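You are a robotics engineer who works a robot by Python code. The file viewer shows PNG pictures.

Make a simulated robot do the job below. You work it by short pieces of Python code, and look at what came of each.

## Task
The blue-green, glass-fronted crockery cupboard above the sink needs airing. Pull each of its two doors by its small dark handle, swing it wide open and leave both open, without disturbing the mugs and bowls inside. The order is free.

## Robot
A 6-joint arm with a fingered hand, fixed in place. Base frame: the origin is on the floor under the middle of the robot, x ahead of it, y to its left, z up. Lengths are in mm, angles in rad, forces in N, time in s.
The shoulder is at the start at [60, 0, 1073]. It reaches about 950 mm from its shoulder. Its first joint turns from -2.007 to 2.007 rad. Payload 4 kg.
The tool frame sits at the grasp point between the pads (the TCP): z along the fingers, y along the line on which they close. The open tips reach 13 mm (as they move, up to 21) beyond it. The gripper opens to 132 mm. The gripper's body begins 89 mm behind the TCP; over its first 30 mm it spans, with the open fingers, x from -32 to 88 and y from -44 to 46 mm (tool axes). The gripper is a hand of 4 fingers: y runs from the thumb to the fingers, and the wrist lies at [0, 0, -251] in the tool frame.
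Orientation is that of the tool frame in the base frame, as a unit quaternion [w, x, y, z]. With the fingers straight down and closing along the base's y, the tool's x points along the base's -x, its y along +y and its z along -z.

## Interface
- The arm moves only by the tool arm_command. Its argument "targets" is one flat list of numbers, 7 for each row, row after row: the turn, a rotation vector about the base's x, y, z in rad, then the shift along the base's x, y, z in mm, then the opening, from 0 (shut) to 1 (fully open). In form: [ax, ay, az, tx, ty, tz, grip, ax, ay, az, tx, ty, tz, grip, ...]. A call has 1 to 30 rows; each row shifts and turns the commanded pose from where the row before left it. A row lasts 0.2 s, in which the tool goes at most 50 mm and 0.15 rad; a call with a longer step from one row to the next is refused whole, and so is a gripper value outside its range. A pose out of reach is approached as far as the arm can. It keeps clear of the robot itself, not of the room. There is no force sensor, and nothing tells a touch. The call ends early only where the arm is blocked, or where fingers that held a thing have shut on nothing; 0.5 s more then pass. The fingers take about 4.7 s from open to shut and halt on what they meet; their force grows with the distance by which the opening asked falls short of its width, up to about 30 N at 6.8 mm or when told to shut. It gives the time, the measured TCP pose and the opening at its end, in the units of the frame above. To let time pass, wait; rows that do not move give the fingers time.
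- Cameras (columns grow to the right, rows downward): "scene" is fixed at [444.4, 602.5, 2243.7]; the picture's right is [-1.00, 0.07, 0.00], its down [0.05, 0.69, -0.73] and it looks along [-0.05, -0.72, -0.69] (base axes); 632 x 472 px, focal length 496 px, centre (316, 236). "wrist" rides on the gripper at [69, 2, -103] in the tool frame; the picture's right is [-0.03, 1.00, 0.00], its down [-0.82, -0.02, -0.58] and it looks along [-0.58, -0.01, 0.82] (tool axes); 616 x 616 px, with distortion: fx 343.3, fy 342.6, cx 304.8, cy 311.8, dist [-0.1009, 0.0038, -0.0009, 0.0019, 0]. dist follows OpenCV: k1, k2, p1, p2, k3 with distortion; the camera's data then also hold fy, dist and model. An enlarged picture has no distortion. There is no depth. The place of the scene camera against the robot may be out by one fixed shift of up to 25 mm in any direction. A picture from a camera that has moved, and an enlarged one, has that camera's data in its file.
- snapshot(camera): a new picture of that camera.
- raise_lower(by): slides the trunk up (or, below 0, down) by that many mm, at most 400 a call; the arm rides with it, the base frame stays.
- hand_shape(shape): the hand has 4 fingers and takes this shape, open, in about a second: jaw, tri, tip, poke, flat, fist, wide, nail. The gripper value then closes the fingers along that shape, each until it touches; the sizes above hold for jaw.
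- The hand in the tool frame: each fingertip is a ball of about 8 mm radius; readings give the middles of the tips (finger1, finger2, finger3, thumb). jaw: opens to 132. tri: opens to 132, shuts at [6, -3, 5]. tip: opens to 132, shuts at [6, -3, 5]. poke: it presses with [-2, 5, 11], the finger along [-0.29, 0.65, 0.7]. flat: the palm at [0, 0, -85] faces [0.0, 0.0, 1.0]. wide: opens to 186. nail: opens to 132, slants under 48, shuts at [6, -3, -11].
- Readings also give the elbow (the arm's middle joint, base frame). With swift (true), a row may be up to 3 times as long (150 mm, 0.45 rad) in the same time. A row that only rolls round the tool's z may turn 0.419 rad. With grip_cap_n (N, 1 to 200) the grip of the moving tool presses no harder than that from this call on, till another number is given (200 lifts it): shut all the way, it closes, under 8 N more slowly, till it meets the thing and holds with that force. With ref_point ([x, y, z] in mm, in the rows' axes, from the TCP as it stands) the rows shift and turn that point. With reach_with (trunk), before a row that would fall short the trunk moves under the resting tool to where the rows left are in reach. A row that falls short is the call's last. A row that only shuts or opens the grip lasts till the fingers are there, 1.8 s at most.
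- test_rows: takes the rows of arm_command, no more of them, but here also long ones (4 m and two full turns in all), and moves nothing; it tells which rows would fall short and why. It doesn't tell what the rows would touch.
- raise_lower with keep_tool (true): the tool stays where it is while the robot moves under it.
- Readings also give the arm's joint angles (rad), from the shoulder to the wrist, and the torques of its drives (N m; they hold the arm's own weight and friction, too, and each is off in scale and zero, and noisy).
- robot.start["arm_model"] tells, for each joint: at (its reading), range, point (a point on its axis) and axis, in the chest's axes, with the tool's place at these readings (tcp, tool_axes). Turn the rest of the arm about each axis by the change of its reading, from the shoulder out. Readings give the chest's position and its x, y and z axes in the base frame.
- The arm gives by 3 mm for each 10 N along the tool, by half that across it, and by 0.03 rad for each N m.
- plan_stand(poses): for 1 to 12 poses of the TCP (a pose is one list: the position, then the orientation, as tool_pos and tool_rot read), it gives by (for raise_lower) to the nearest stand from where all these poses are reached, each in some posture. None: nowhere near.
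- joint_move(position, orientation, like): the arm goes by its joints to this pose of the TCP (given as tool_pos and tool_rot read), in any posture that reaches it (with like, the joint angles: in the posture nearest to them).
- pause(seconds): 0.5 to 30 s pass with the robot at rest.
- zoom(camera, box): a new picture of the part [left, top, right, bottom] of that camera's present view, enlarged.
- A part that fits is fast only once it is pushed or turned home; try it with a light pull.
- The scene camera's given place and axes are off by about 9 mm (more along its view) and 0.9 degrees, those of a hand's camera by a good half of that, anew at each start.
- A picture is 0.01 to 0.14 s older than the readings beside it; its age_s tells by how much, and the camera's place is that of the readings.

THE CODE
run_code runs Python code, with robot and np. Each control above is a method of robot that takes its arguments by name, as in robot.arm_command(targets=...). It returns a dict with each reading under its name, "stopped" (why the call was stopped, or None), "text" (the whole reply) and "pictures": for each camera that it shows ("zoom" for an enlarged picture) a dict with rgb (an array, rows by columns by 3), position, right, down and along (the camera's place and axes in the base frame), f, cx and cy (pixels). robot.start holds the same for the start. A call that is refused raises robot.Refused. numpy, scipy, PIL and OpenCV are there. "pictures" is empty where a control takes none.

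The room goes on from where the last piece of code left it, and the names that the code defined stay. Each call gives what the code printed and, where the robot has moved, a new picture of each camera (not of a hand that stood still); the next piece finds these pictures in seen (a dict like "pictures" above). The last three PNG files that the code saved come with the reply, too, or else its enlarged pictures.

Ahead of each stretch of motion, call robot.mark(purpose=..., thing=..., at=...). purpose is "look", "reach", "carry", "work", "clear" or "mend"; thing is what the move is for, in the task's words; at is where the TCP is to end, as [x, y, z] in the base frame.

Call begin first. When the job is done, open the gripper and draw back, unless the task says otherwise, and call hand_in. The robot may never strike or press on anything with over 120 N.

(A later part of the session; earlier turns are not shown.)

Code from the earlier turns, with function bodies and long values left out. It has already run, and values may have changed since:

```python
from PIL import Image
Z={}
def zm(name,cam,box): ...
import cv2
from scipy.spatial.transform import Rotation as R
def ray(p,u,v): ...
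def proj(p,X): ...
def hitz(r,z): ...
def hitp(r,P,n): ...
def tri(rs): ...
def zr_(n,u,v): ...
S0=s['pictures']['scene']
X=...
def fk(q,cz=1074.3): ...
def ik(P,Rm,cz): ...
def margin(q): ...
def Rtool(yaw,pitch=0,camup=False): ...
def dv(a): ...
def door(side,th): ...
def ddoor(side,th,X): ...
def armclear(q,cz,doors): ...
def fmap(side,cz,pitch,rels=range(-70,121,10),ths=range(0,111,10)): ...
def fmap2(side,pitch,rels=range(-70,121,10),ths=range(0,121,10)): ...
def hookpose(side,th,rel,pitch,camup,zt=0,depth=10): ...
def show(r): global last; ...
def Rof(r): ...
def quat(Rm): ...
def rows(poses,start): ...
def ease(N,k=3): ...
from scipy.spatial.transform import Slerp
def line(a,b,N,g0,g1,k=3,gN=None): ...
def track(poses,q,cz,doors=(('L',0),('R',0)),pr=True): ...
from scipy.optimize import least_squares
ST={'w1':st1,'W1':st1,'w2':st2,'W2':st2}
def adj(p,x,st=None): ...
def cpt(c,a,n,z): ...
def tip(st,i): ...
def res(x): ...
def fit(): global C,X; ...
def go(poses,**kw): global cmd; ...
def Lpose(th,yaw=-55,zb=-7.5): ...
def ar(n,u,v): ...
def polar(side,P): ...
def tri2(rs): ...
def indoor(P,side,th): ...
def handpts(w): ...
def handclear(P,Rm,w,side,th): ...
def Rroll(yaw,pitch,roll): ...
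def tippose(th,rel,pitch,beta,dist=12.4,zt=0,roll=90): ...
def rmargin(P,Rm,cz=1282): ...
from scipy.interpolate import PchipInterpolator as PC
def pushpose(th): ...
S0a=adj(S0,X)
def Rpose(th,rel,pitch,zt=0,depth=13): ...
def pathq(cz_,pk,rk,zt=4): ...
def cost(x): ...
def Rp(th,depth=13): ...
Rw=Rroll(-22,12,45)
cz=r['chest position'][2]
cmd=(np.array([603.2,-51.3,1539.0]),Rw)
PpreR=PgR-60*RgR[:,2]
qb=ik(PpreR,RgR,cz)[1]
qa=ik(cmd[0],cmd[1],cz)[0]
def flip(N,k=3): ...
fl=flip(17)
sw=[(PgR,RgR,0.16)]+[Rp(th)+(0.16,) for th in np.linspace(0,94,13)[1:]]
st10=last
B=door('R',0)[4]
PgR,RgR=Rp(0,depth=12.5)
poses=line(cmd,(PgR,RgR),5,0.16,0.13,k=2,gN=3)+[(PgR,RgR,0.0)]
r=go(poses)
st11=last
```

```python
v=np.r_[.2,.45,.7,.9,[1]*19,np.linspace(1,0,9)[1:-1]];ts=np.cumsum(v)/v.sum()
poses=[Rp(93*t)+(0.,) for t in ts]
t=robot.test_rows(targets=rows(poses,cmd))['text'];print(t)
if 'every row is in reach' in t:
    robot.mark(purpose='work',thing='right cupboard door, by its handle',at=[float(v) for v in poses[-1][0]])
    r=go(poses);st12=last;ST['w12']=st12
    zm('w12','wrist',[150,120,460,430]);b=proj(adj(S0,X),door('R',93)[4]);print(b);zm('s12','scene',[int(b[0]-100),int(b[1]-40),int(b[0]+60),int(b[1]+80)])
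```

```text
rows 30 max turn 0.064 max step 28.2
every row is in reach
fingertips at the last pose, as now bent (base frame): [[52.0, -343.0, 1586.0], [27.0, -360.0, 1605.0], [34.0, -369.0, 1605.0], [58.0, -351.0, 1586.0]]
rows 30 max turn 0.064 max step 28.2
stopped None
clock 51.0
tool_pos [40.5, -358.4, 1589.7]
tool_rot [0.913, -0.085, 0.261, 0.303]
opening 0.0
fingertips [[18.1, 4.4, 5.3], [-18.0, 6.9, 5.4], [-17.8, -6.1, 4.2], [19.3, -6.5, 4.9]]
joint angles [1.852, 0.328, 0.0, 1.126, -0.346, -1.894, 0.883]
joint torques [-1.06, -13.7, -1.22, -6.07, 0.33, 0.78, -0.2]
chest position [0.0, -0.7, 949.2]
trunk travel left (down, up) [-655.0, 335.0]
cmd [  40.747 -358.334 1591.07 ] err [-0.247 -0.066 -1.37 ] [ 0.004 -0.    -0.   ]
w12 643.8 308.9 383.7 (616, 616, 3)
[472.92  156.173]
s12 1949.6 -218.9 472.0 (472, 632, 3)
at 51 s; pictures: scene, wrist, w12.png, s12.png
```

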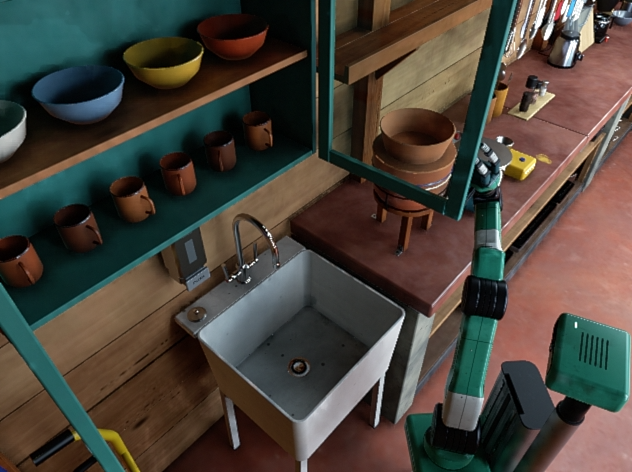

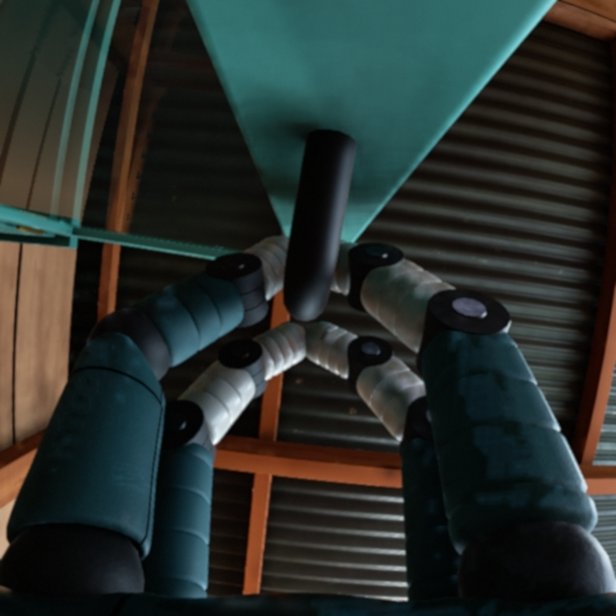

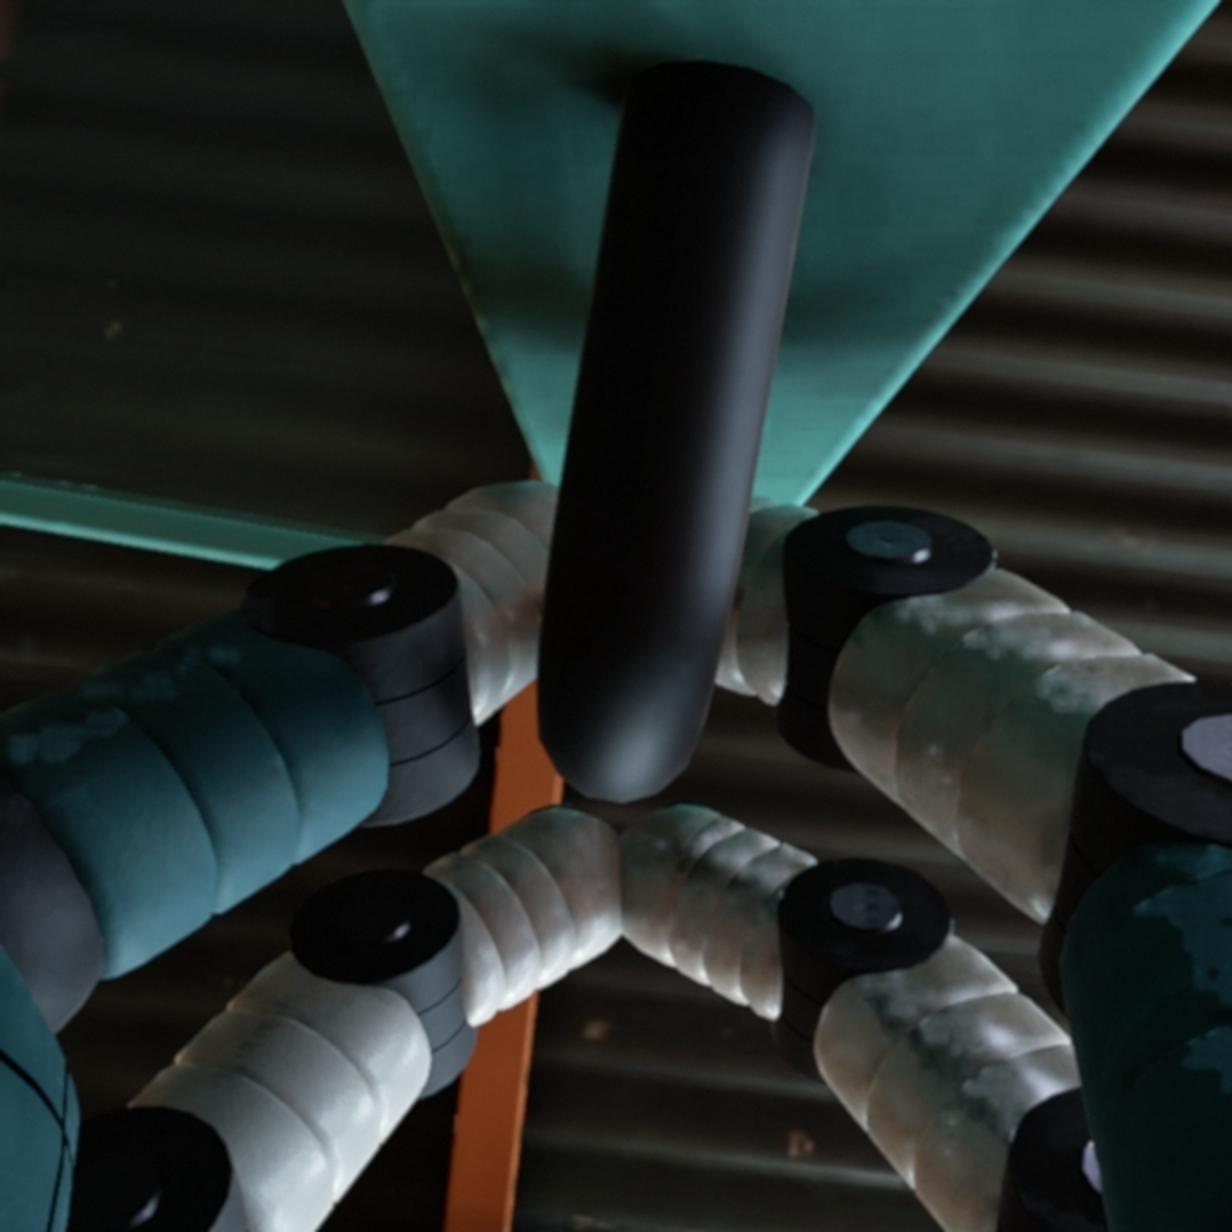

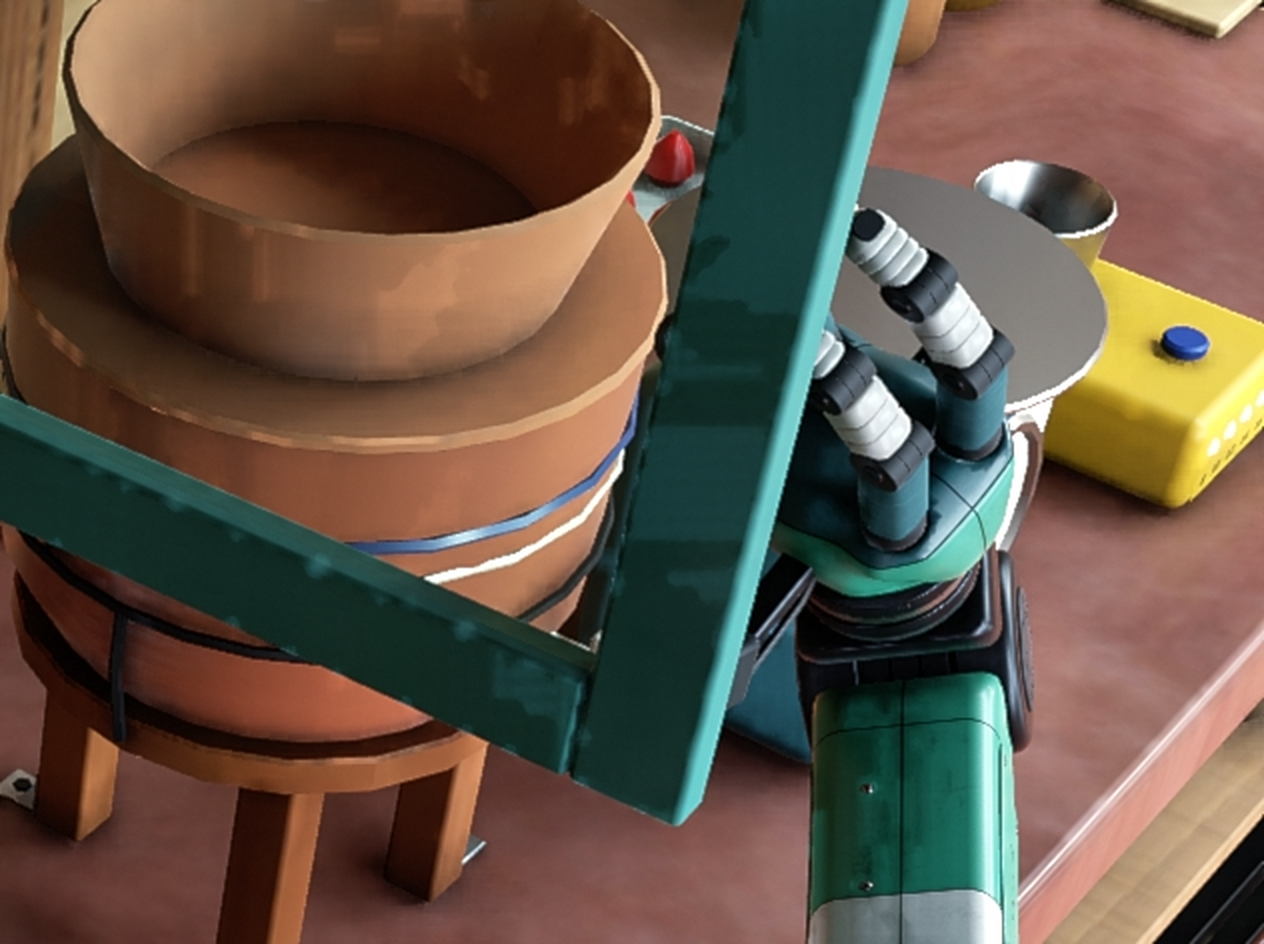

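```python
print('outer corner',polar('R',hitz(ar('s12',702,801),C['zb'])),'inner',polar('R',hitz(ar('s12',679,828),C['zb'])))
P0,R0=cmd;H,u,n,yin,B=door('R',93)
dirn=-R0[:,2]
Pend=P0+150*dirn+np.r_[-u*25+n*15,0];Rend=Rtool(yin-2,64)
K=np.array([P0,P0+20*dirn,P0+50*dirn,Pend]);sk=np.r_[0,np.cumsum(np.linalg.norm(np.diff(K,axis=0),axis=1))];fP=PC(sk,K);sl=Slerp([0,1],R.from_matrix([R0,Rend]))
N=14
back=[(P0,R0,20/132)]+[(fP(t*sk[-1]),sl(np.clip((t-.3)/.7,0,1)).as_matrix(),(20+5.5*max(0,i-1))/132) for i,t in enumerate(ease(N,3))]
track(back,np.array(last['joint angles']),cz,doors=[('R',93)])
print([handclear(P,Rm,g*132,'R',93).round().tolist() for P,Rm,g in back])
print(robot.test_rows(targets=rows(back,cmd))['text'])
for z in (900,940,980): print('filter centre',hitz(ray(S0a,404,224),z))
```

```text
outer corner (445.6, 92.66) inner (446.3, 90.55)
0 [  41. -358. 1591.] [ 1.851  0.331  0.     1.122 -0.345 -1.896  0.884] dq 0.00 m 0.10 clear 38
1 [  39. -360. 1587.] [ 1.854  0.334  0.     1.13  -0.345 -1.907  0.883] dq 0.01 m 0.10 clear 40
2 [  35. -363. 1580.] [ 1.86   0.341  0.     1.145 -0.345 -1.93   0.881] dq 0.02 m 0.08 clear 45
3 [  29. -367. 1569.] [ 1.869  0.351  0.     1.166 -0.346 -1.963  0.879] dq 0.03 m 0.04 clear 52
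4 [  24. -371. 1557.] [ 1.879  0.363  0.     1.186 -0.346 -1.995  0.876] dq 0.03 m 0.01 clear 58
5 [  18. -375. 1546.] [ 1.883  0.376  0.     1.205 -0.342 -2.025  0.879] dq 0.03 m -0.02 clear 65
6 [  14. -381. 1535.] [ 1.882  0.39   0.     1.224 -0.331 -2.052  0.891] dq 0.03 m -0.05 clear 71
7 [   9. -387. 1525.] [ 1.88   0.406  0.     1.239 -0.32  -2.077  0.903] dq 0.02 m -0.07 clear 74
8 [   4. -393. 1514.] [ 1.878  0.424  0.     1.249 -0.308 -2.1    0.917] dq 0.02 m -0.09 clear 78
9 [   0. -400. 1504.] [ 1.875  0.444  0.     1.255 -0.297 -2.12   0.931] dq 0.02 m -0.11 clear 82
10 [  -4. -408. 1494.] [ 1.872  0.466  0.     1.257 -0.285 -2.138  0.945] dq 0.02 m -0.13 clear 86
11 [  -8. -416. 1483.] [ 1.867  0.49   0.     1.255 -0.273 -2.152  0.96 ] dq 0.02 m -0.15 clear 92
12 [ -11. -424. 1474.] [ 1.862  0.516  0.     1.247 -0.26  -2.164  0.976] dq 0.03 m -0.16 clear 98
13 [ -13. -430. 1467.] [ 1.858  0.534  0.     1.24  -0.252 -2.17   0.987] dq 0.02 m -0.16 clear 103
14 [ -14. -434. 1464.] [ 1.856  0.543  0.     1.235 -0.248 -2.173  0.992] dq 0.01 m -0.17 clear 105
[[7.0, 10.0, 22.0], [10.0, 8.0, 25.0], [14.0, 6.0, 21.0], [21.0, 8.0, 19.0], [27.0, 12.0, 16.0], [34.0, 18.0, 18.0], [42.0, 24.0, 24.0], [50.0, 33.0, 33.0], [58.0, 43.0, 43.0], [67.0, 55.0, 55.0], [75.0, 66.0, 66.0], [84.0, 79.0, 79.0], [94.0, 91.0, 91.0], [100.0, 99.0, 99.0], [103.0, 104.0, 104.0]]
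rows 15 max turn 0.023 max step 13.6
would fall short: row 6, 7, 8, 9, 10, 11, 12, 13, 15 (row 6: joint 5 at its end (1 is at the shoulder); short by 4.0 mm and 0.0 rad; the last pose is in reach with the trunk moved by -50.0 mm; with reach_with the robot looks for a place from which the rows are in reach)
fingertips at the last pose, as now bent (base frame): [[-5.0, -416.0, 1460.0], [-29.0, -438.0, 1476.0], [-20.0, -447.0, 1476.0], [4.0, -424.0, 1460.0]]
filter centre [  29.953 -879.58   900.   ]
filter centre [  42.812 -835.489  940.   ]
filter centre [  55.672 -791.397  980.   ]
at 51 s; pictures: scene, wrist
```

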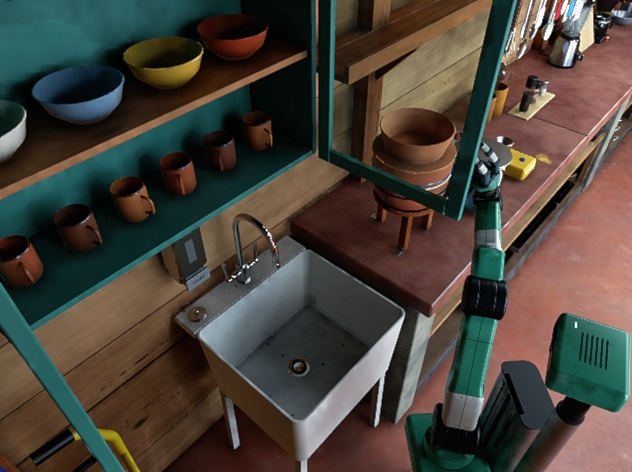

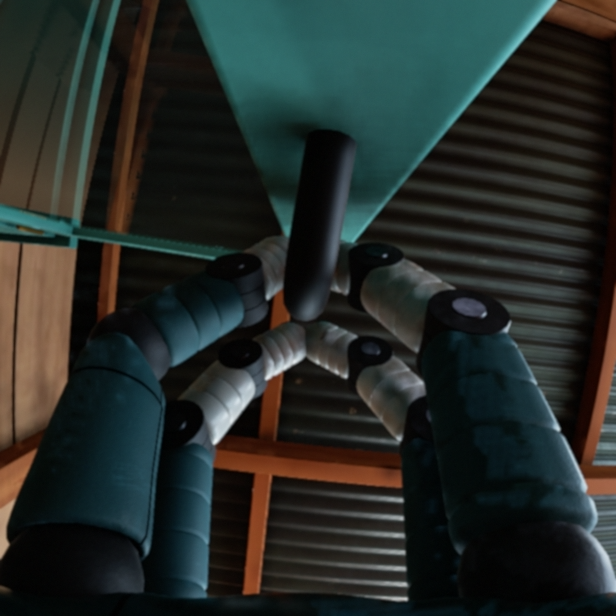

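```python
hd=np.r_[-dv(yin-12),0]
Pend=P0+np.r_[n*125+u*5,-15];Rend=Rtool(yin-10,80)
K=np.array([P0,P0+15*hd+[0,0,-3],P0+35*hd+[0,0,-6],Pend]);sk=np.r_[0,np.cumsum(np.linalg.norm(np.diff(K,axis=0),axis=1))];fP=PC(sk,K);sl=Slerp([0,1],R.from_matrix([R0,Rend]))
back=[(P0,R0,20/132)]+[(fP(t*sk[-1]),sl(np.clip((t-.1)/.9,0,1)).as_matrix(),(20+5.5*i)/132) for i,t in enumerate(ease(12,3))]
qs=track(back,np.array(last['joint angles']),cz,doors=[('R',93)])
cl=np.array([handclear(P,Rm,g*132,'R',93) for P,Rm,g in back]);print(cl.round().T)
t=robot.test_rows(targets=rows(back,cmd))['text'];print(t)
if 'every row is in reach' in t and cl.min()>4 and min(margin(q) for q in qs)>0.01:
    robot.mark(purpose='clear',thing='right cupboard door',at=[float(v) for v in Pend])
    r=go(back);zm('s13','scene',[372,116,532,236])
```

```text
0 [  41. -358. 1591.] [ 1.851  0.331  0.     1.122 -0.345 -1.896  0.884] dq 0.00 m 0.10 clear 38
1 [  37. -361. 1590.] [ 1.857  0.341  0.     1.11  -0.343 -1.895  0.89 ] dq 0.01 m 0.10 clear 42
2 [  31. -366. 1589.] [ 1.867  0.361  0.     1.084 -0.337 -1.893  0.903] dq 0.03 m 0.09 clear 50
3 [  20. -373. 1586.] [ 1.872  0.364  0.     1.105 -0.309 -1.885  0.911] dq 0.03 m 0.08 clear 55
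4 [  11. -381. 1585.] [ 1.875  0.368  0.     1.122 -0.282 -1.872  0.918] dq 0.03 m 0.08 clear 58
5 [   2. -389. 1583.] [ 1.875  0.373  0.     1.134 -0.255 -1.856  0.925] dq 0.03 m 0.08 clear 61
6 [  -7. -398. 1582.] [ 1.875  0.38   0.     1.142 -0.229 -1.837  0.931] dq 0.03 m 0.08 clear 63
7 [ -16. -407. 1580.] [ 1.874  0.387  0.     1.148 -0.203 -1.816  0.937] dq 0.03 m 0.08 clear 65
8 [ -24. -416. 1579.] [ 1.872  0.396  0.     1.15  -0.177 -1.792  0.942] dq 0.03 m 0.08 clear 66
9 [ -32. -426. 1578.] [ 1.869  0.406  0.     1.148 -0.152 -1.765  0.946] dq 0.03 m 0.09 clear 66
10 [ -39. -437. 1577.] [ 1.864  0.416  0.     1.142 -0.127 -1.736  0.948] dq 0.03 m 0.09 clear 66
11 [ -44. -444. 1576.] [ 1.861  0.424  0.     1.136 -0.11  -1.714  0.948] dq 0.02 m 0.09 clear 67
12 [ -46. -448. 1576.] [ 1.858  0.428  0.     1.132 -0.101 -1.703  0.948] dq 0.01 m 0.10 clear 67
[[ 7. 11. 19. 31. 38. 45. 52. 59. 66. 74. 81. 86. 89.]
 [10.  7.  8. 13. 23. 34. 45. 56. 67. 79. 84. 87. 88.]
 [22. 24. 29. 34. 41. 50. 59. 68. 76. 80. 84. 87. 88.]]
rows 13 max turn 0.043 max step 12.9
every row is in reach
fingertips at the last pose, as now bent (base frame): [[-35.0, -432.0, 1578.0], [-64.0, -453.0, 1584.0], [-56.0, -463.0, 1584.0], [-27.0, -441.0, 1577.0]]
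rows 13 max turn 0.043 max step 12.9
stopped None
clock 54.5
tool_pos [-45.8, -447.7, 1574.4]
tool_rot [0.942, -0.028, 0.085, 0.324]
opening 79.5
fingertips [[18.1, 47.9, 6.3], [-17.8, 49.0, 5.3], [-17.9, -47.9, 4.4], [19.4, -48.1, 4.8]]
joint angles [1.862, 0.426, 0.0, 1.134, -0.106, -1.703, 0.948]
joint torques [-0.9, -15.9, -1.47, -6.89, 0.12, 0.46, -0.19]
chest position [0.1, -0.8, 949.2]
trunk travel left (down, up) [-655.0, 335.0]
cmd [ -46.297 -448.186 1576.07 ] err [ 0.497  0.486 -1.67 ] [-0.001  0.005 -0.004]
s13 1949.6 -218.9 472.0 (472, 632, 3)
at 55 s; pictures: scene, wrist, s13.png
```

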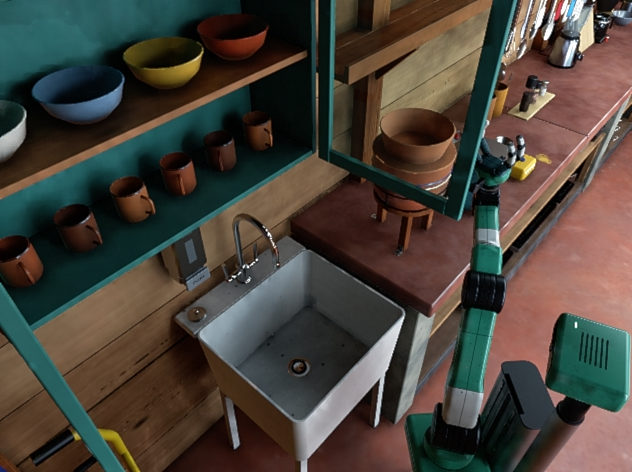

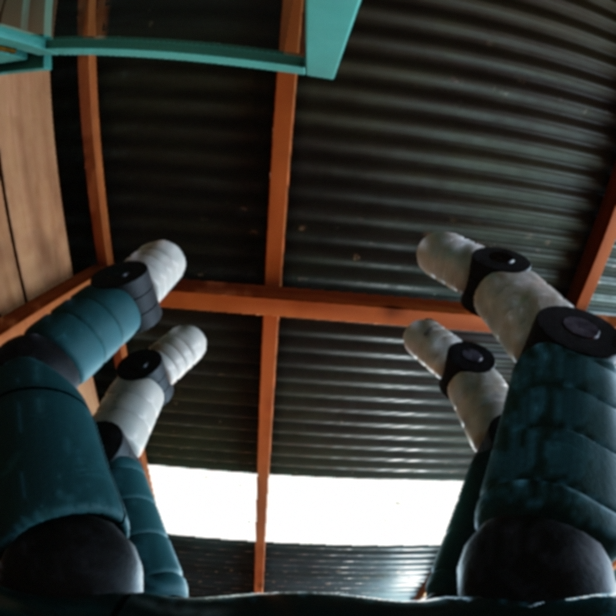

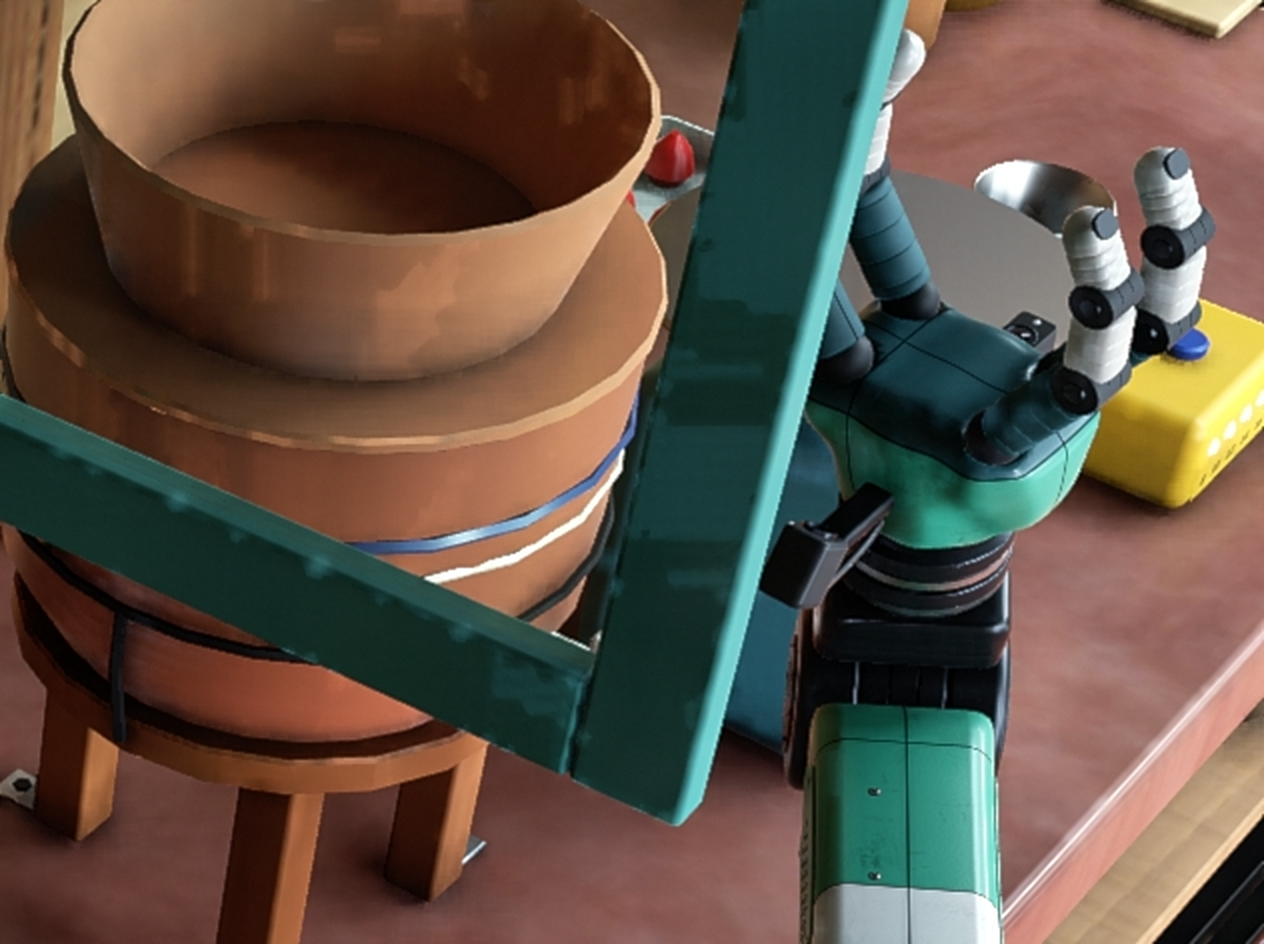

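```python
robot.pause(seconds=2)
Sf=robot.snapshot(camera='scene')['pictures']['scene']
zm('s14','scene',[372,116,532,236]);zm('s15','scene',[0,322,200,472])
g=lambda n,b:cv2.cvtColor(Z[n]['rgb'],cv2.COLOR_RGB2GRAY).astype(np.float32)[b[1]:b[3],b[0]:b[2]]
print('right door shift px',cv2.phaseCorrelate(g('s13',(270,350,380,440)),g('s14',(270,350,380,440))))
for n_ in('s9','s15'):
    a=Z[n_]['rgb'][460].astype(int);i=np.where(a[:,1]>a[:,0]+25)[0];print(n_,'left door edges',i.min(),i.max())
Image.fromarray(np.hstack([S0['rgb'],Sf['rgb']])).resize((1896,708),Image.LANCZOS).save('cmp.png')
```

```text
s14 1949.6 -218.9 472.0 (472, 632, 3)
s15 1559.7 994.3 -270.6 (472, 632, 3)
right door shift px ((0.0439371147476777, 0.012297198537858378), 1.004555023687857)
s9 left door edges 325 386
s15 left door edges 325 386
at 57 s; pictures: scene, wrist, s14.png, s15.png, cmp.png
```

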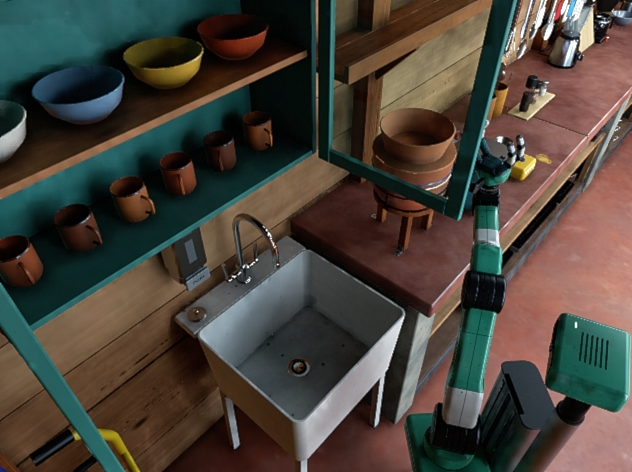

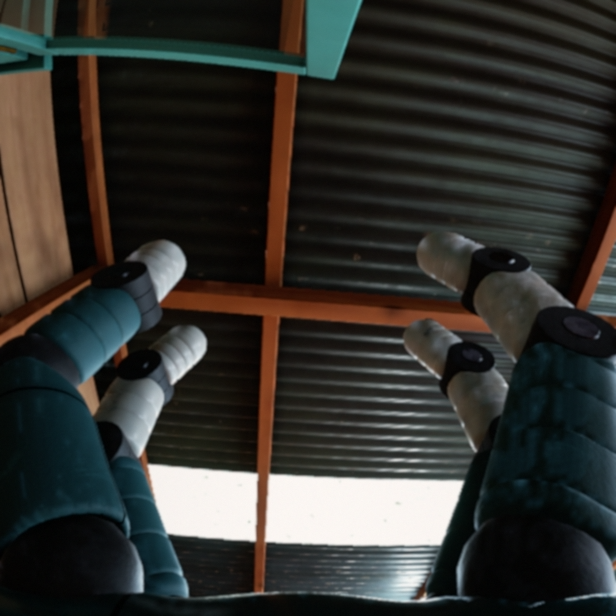

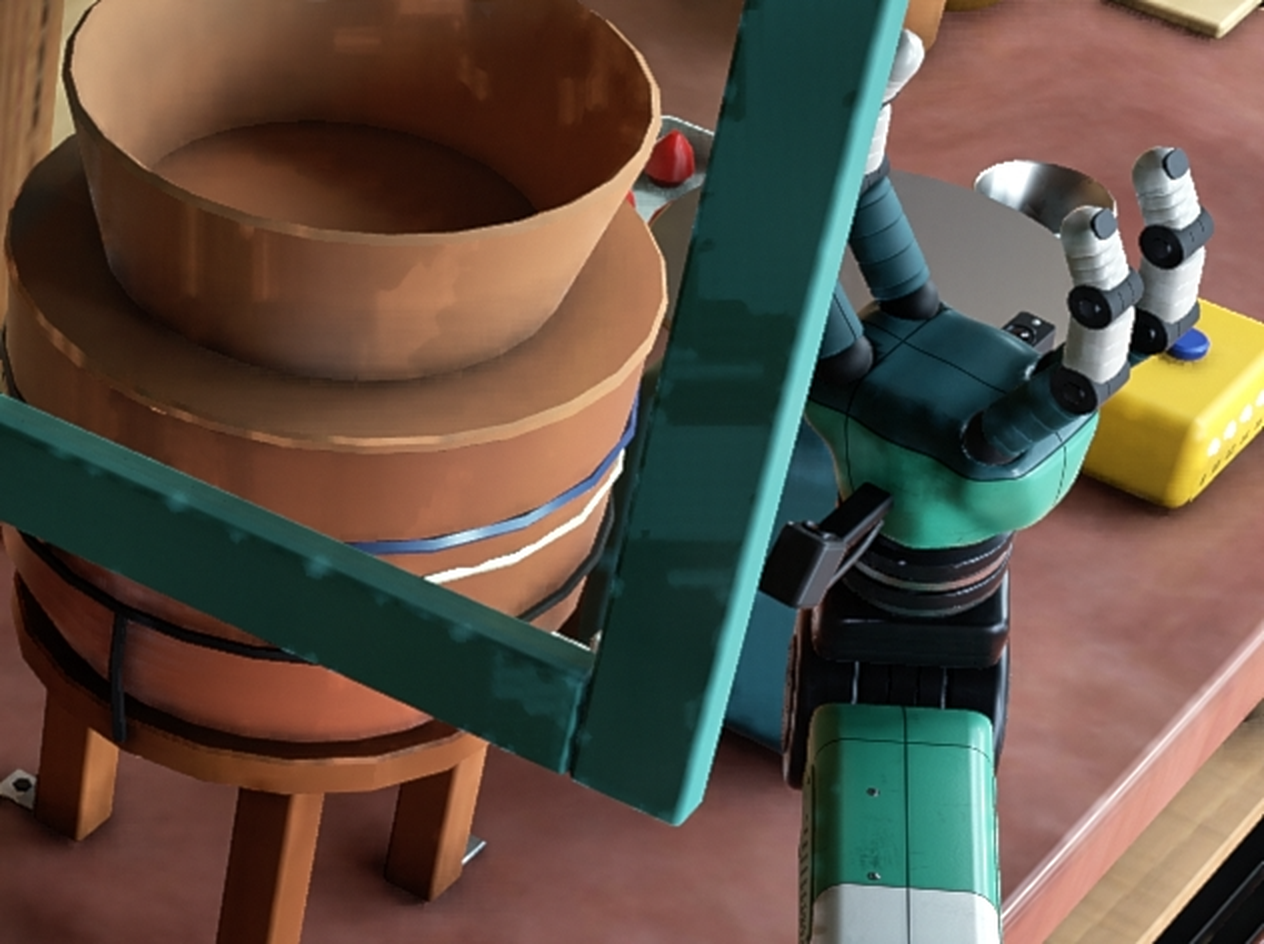

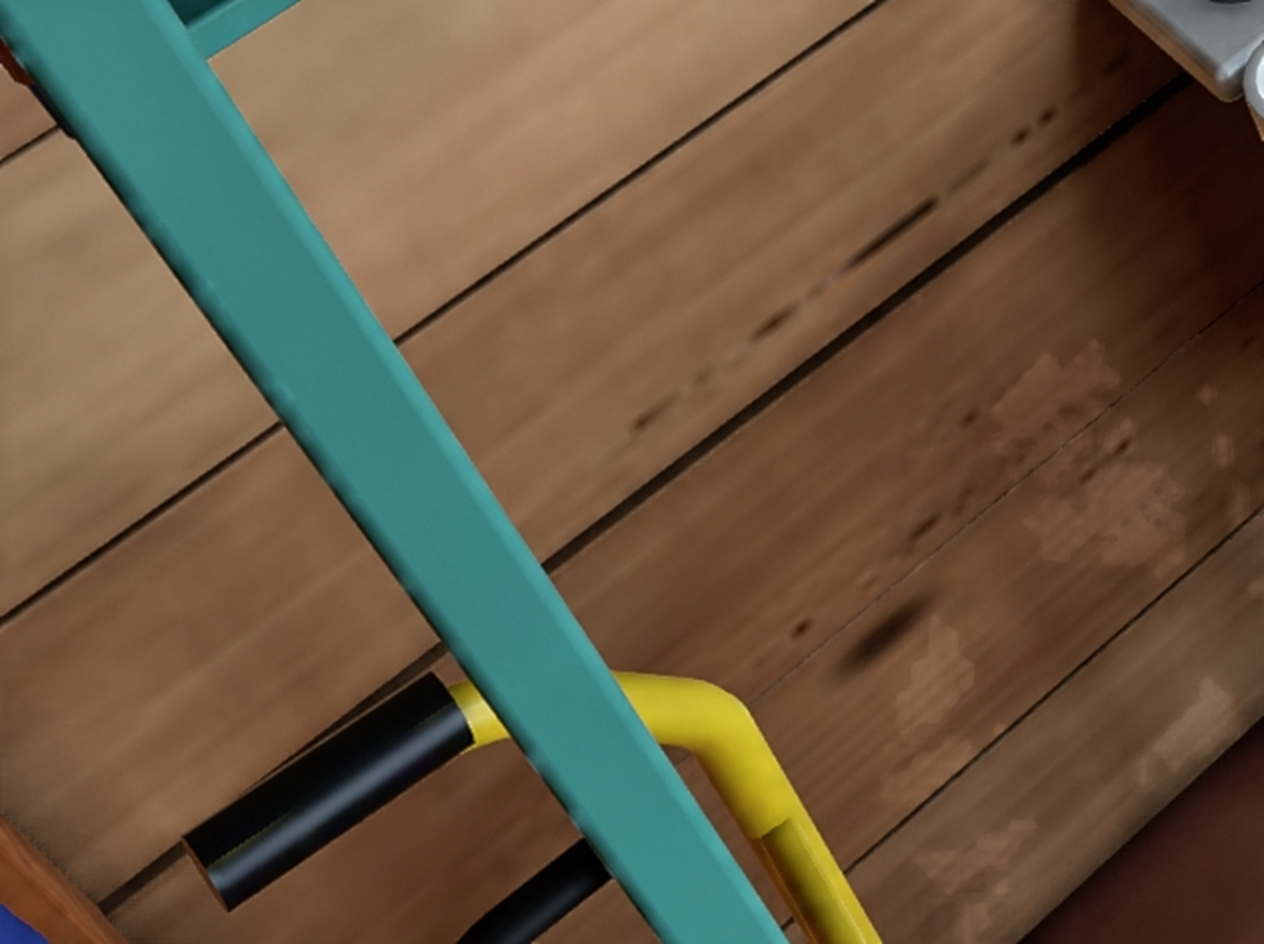

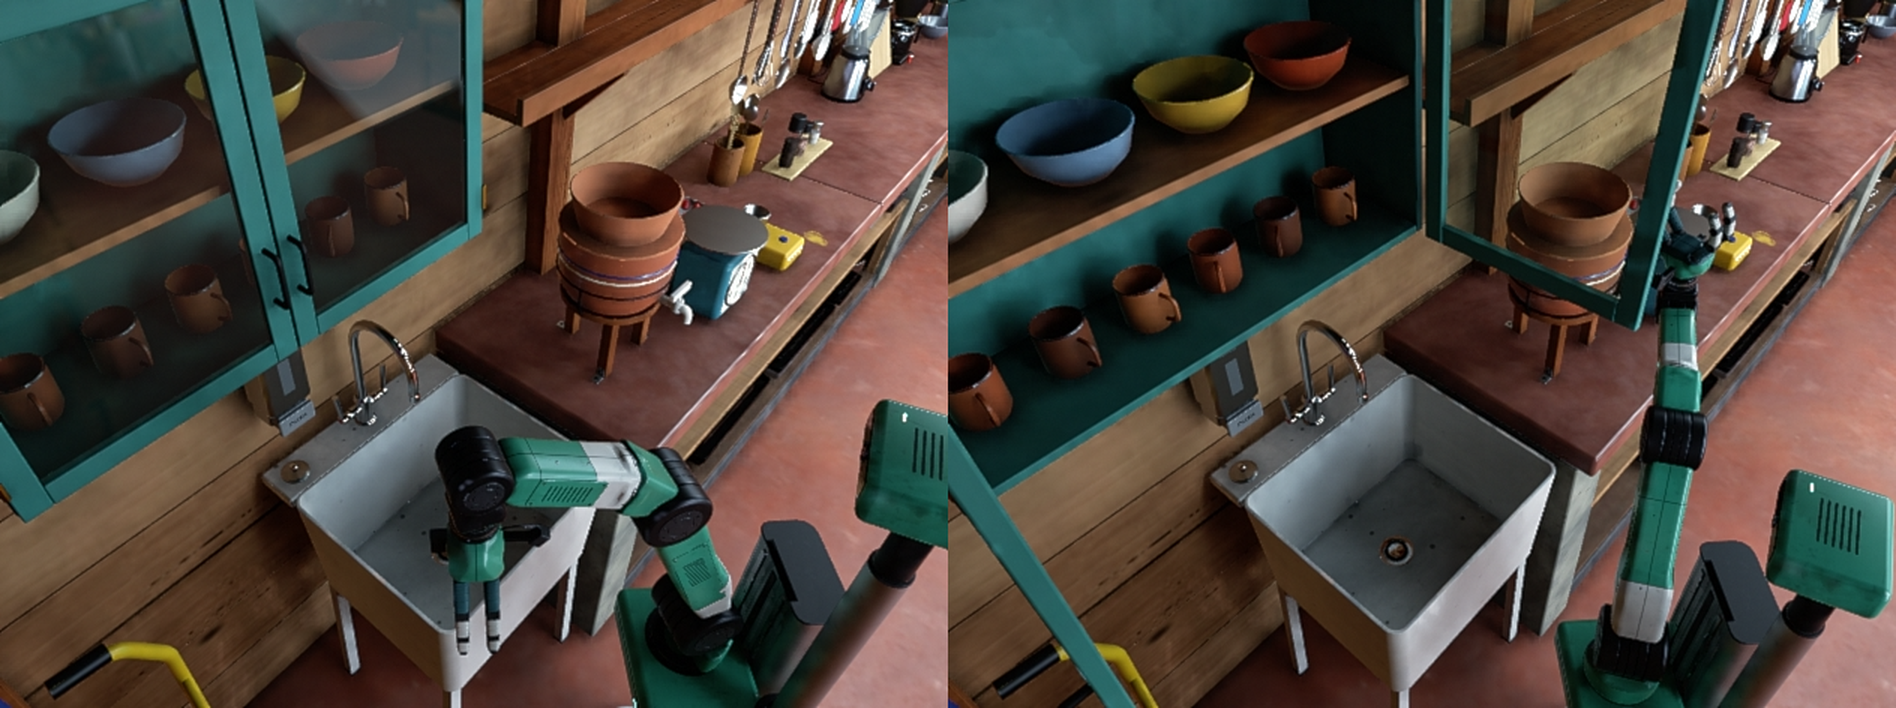

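Request:
hand_in()

```text
Handed in.
```

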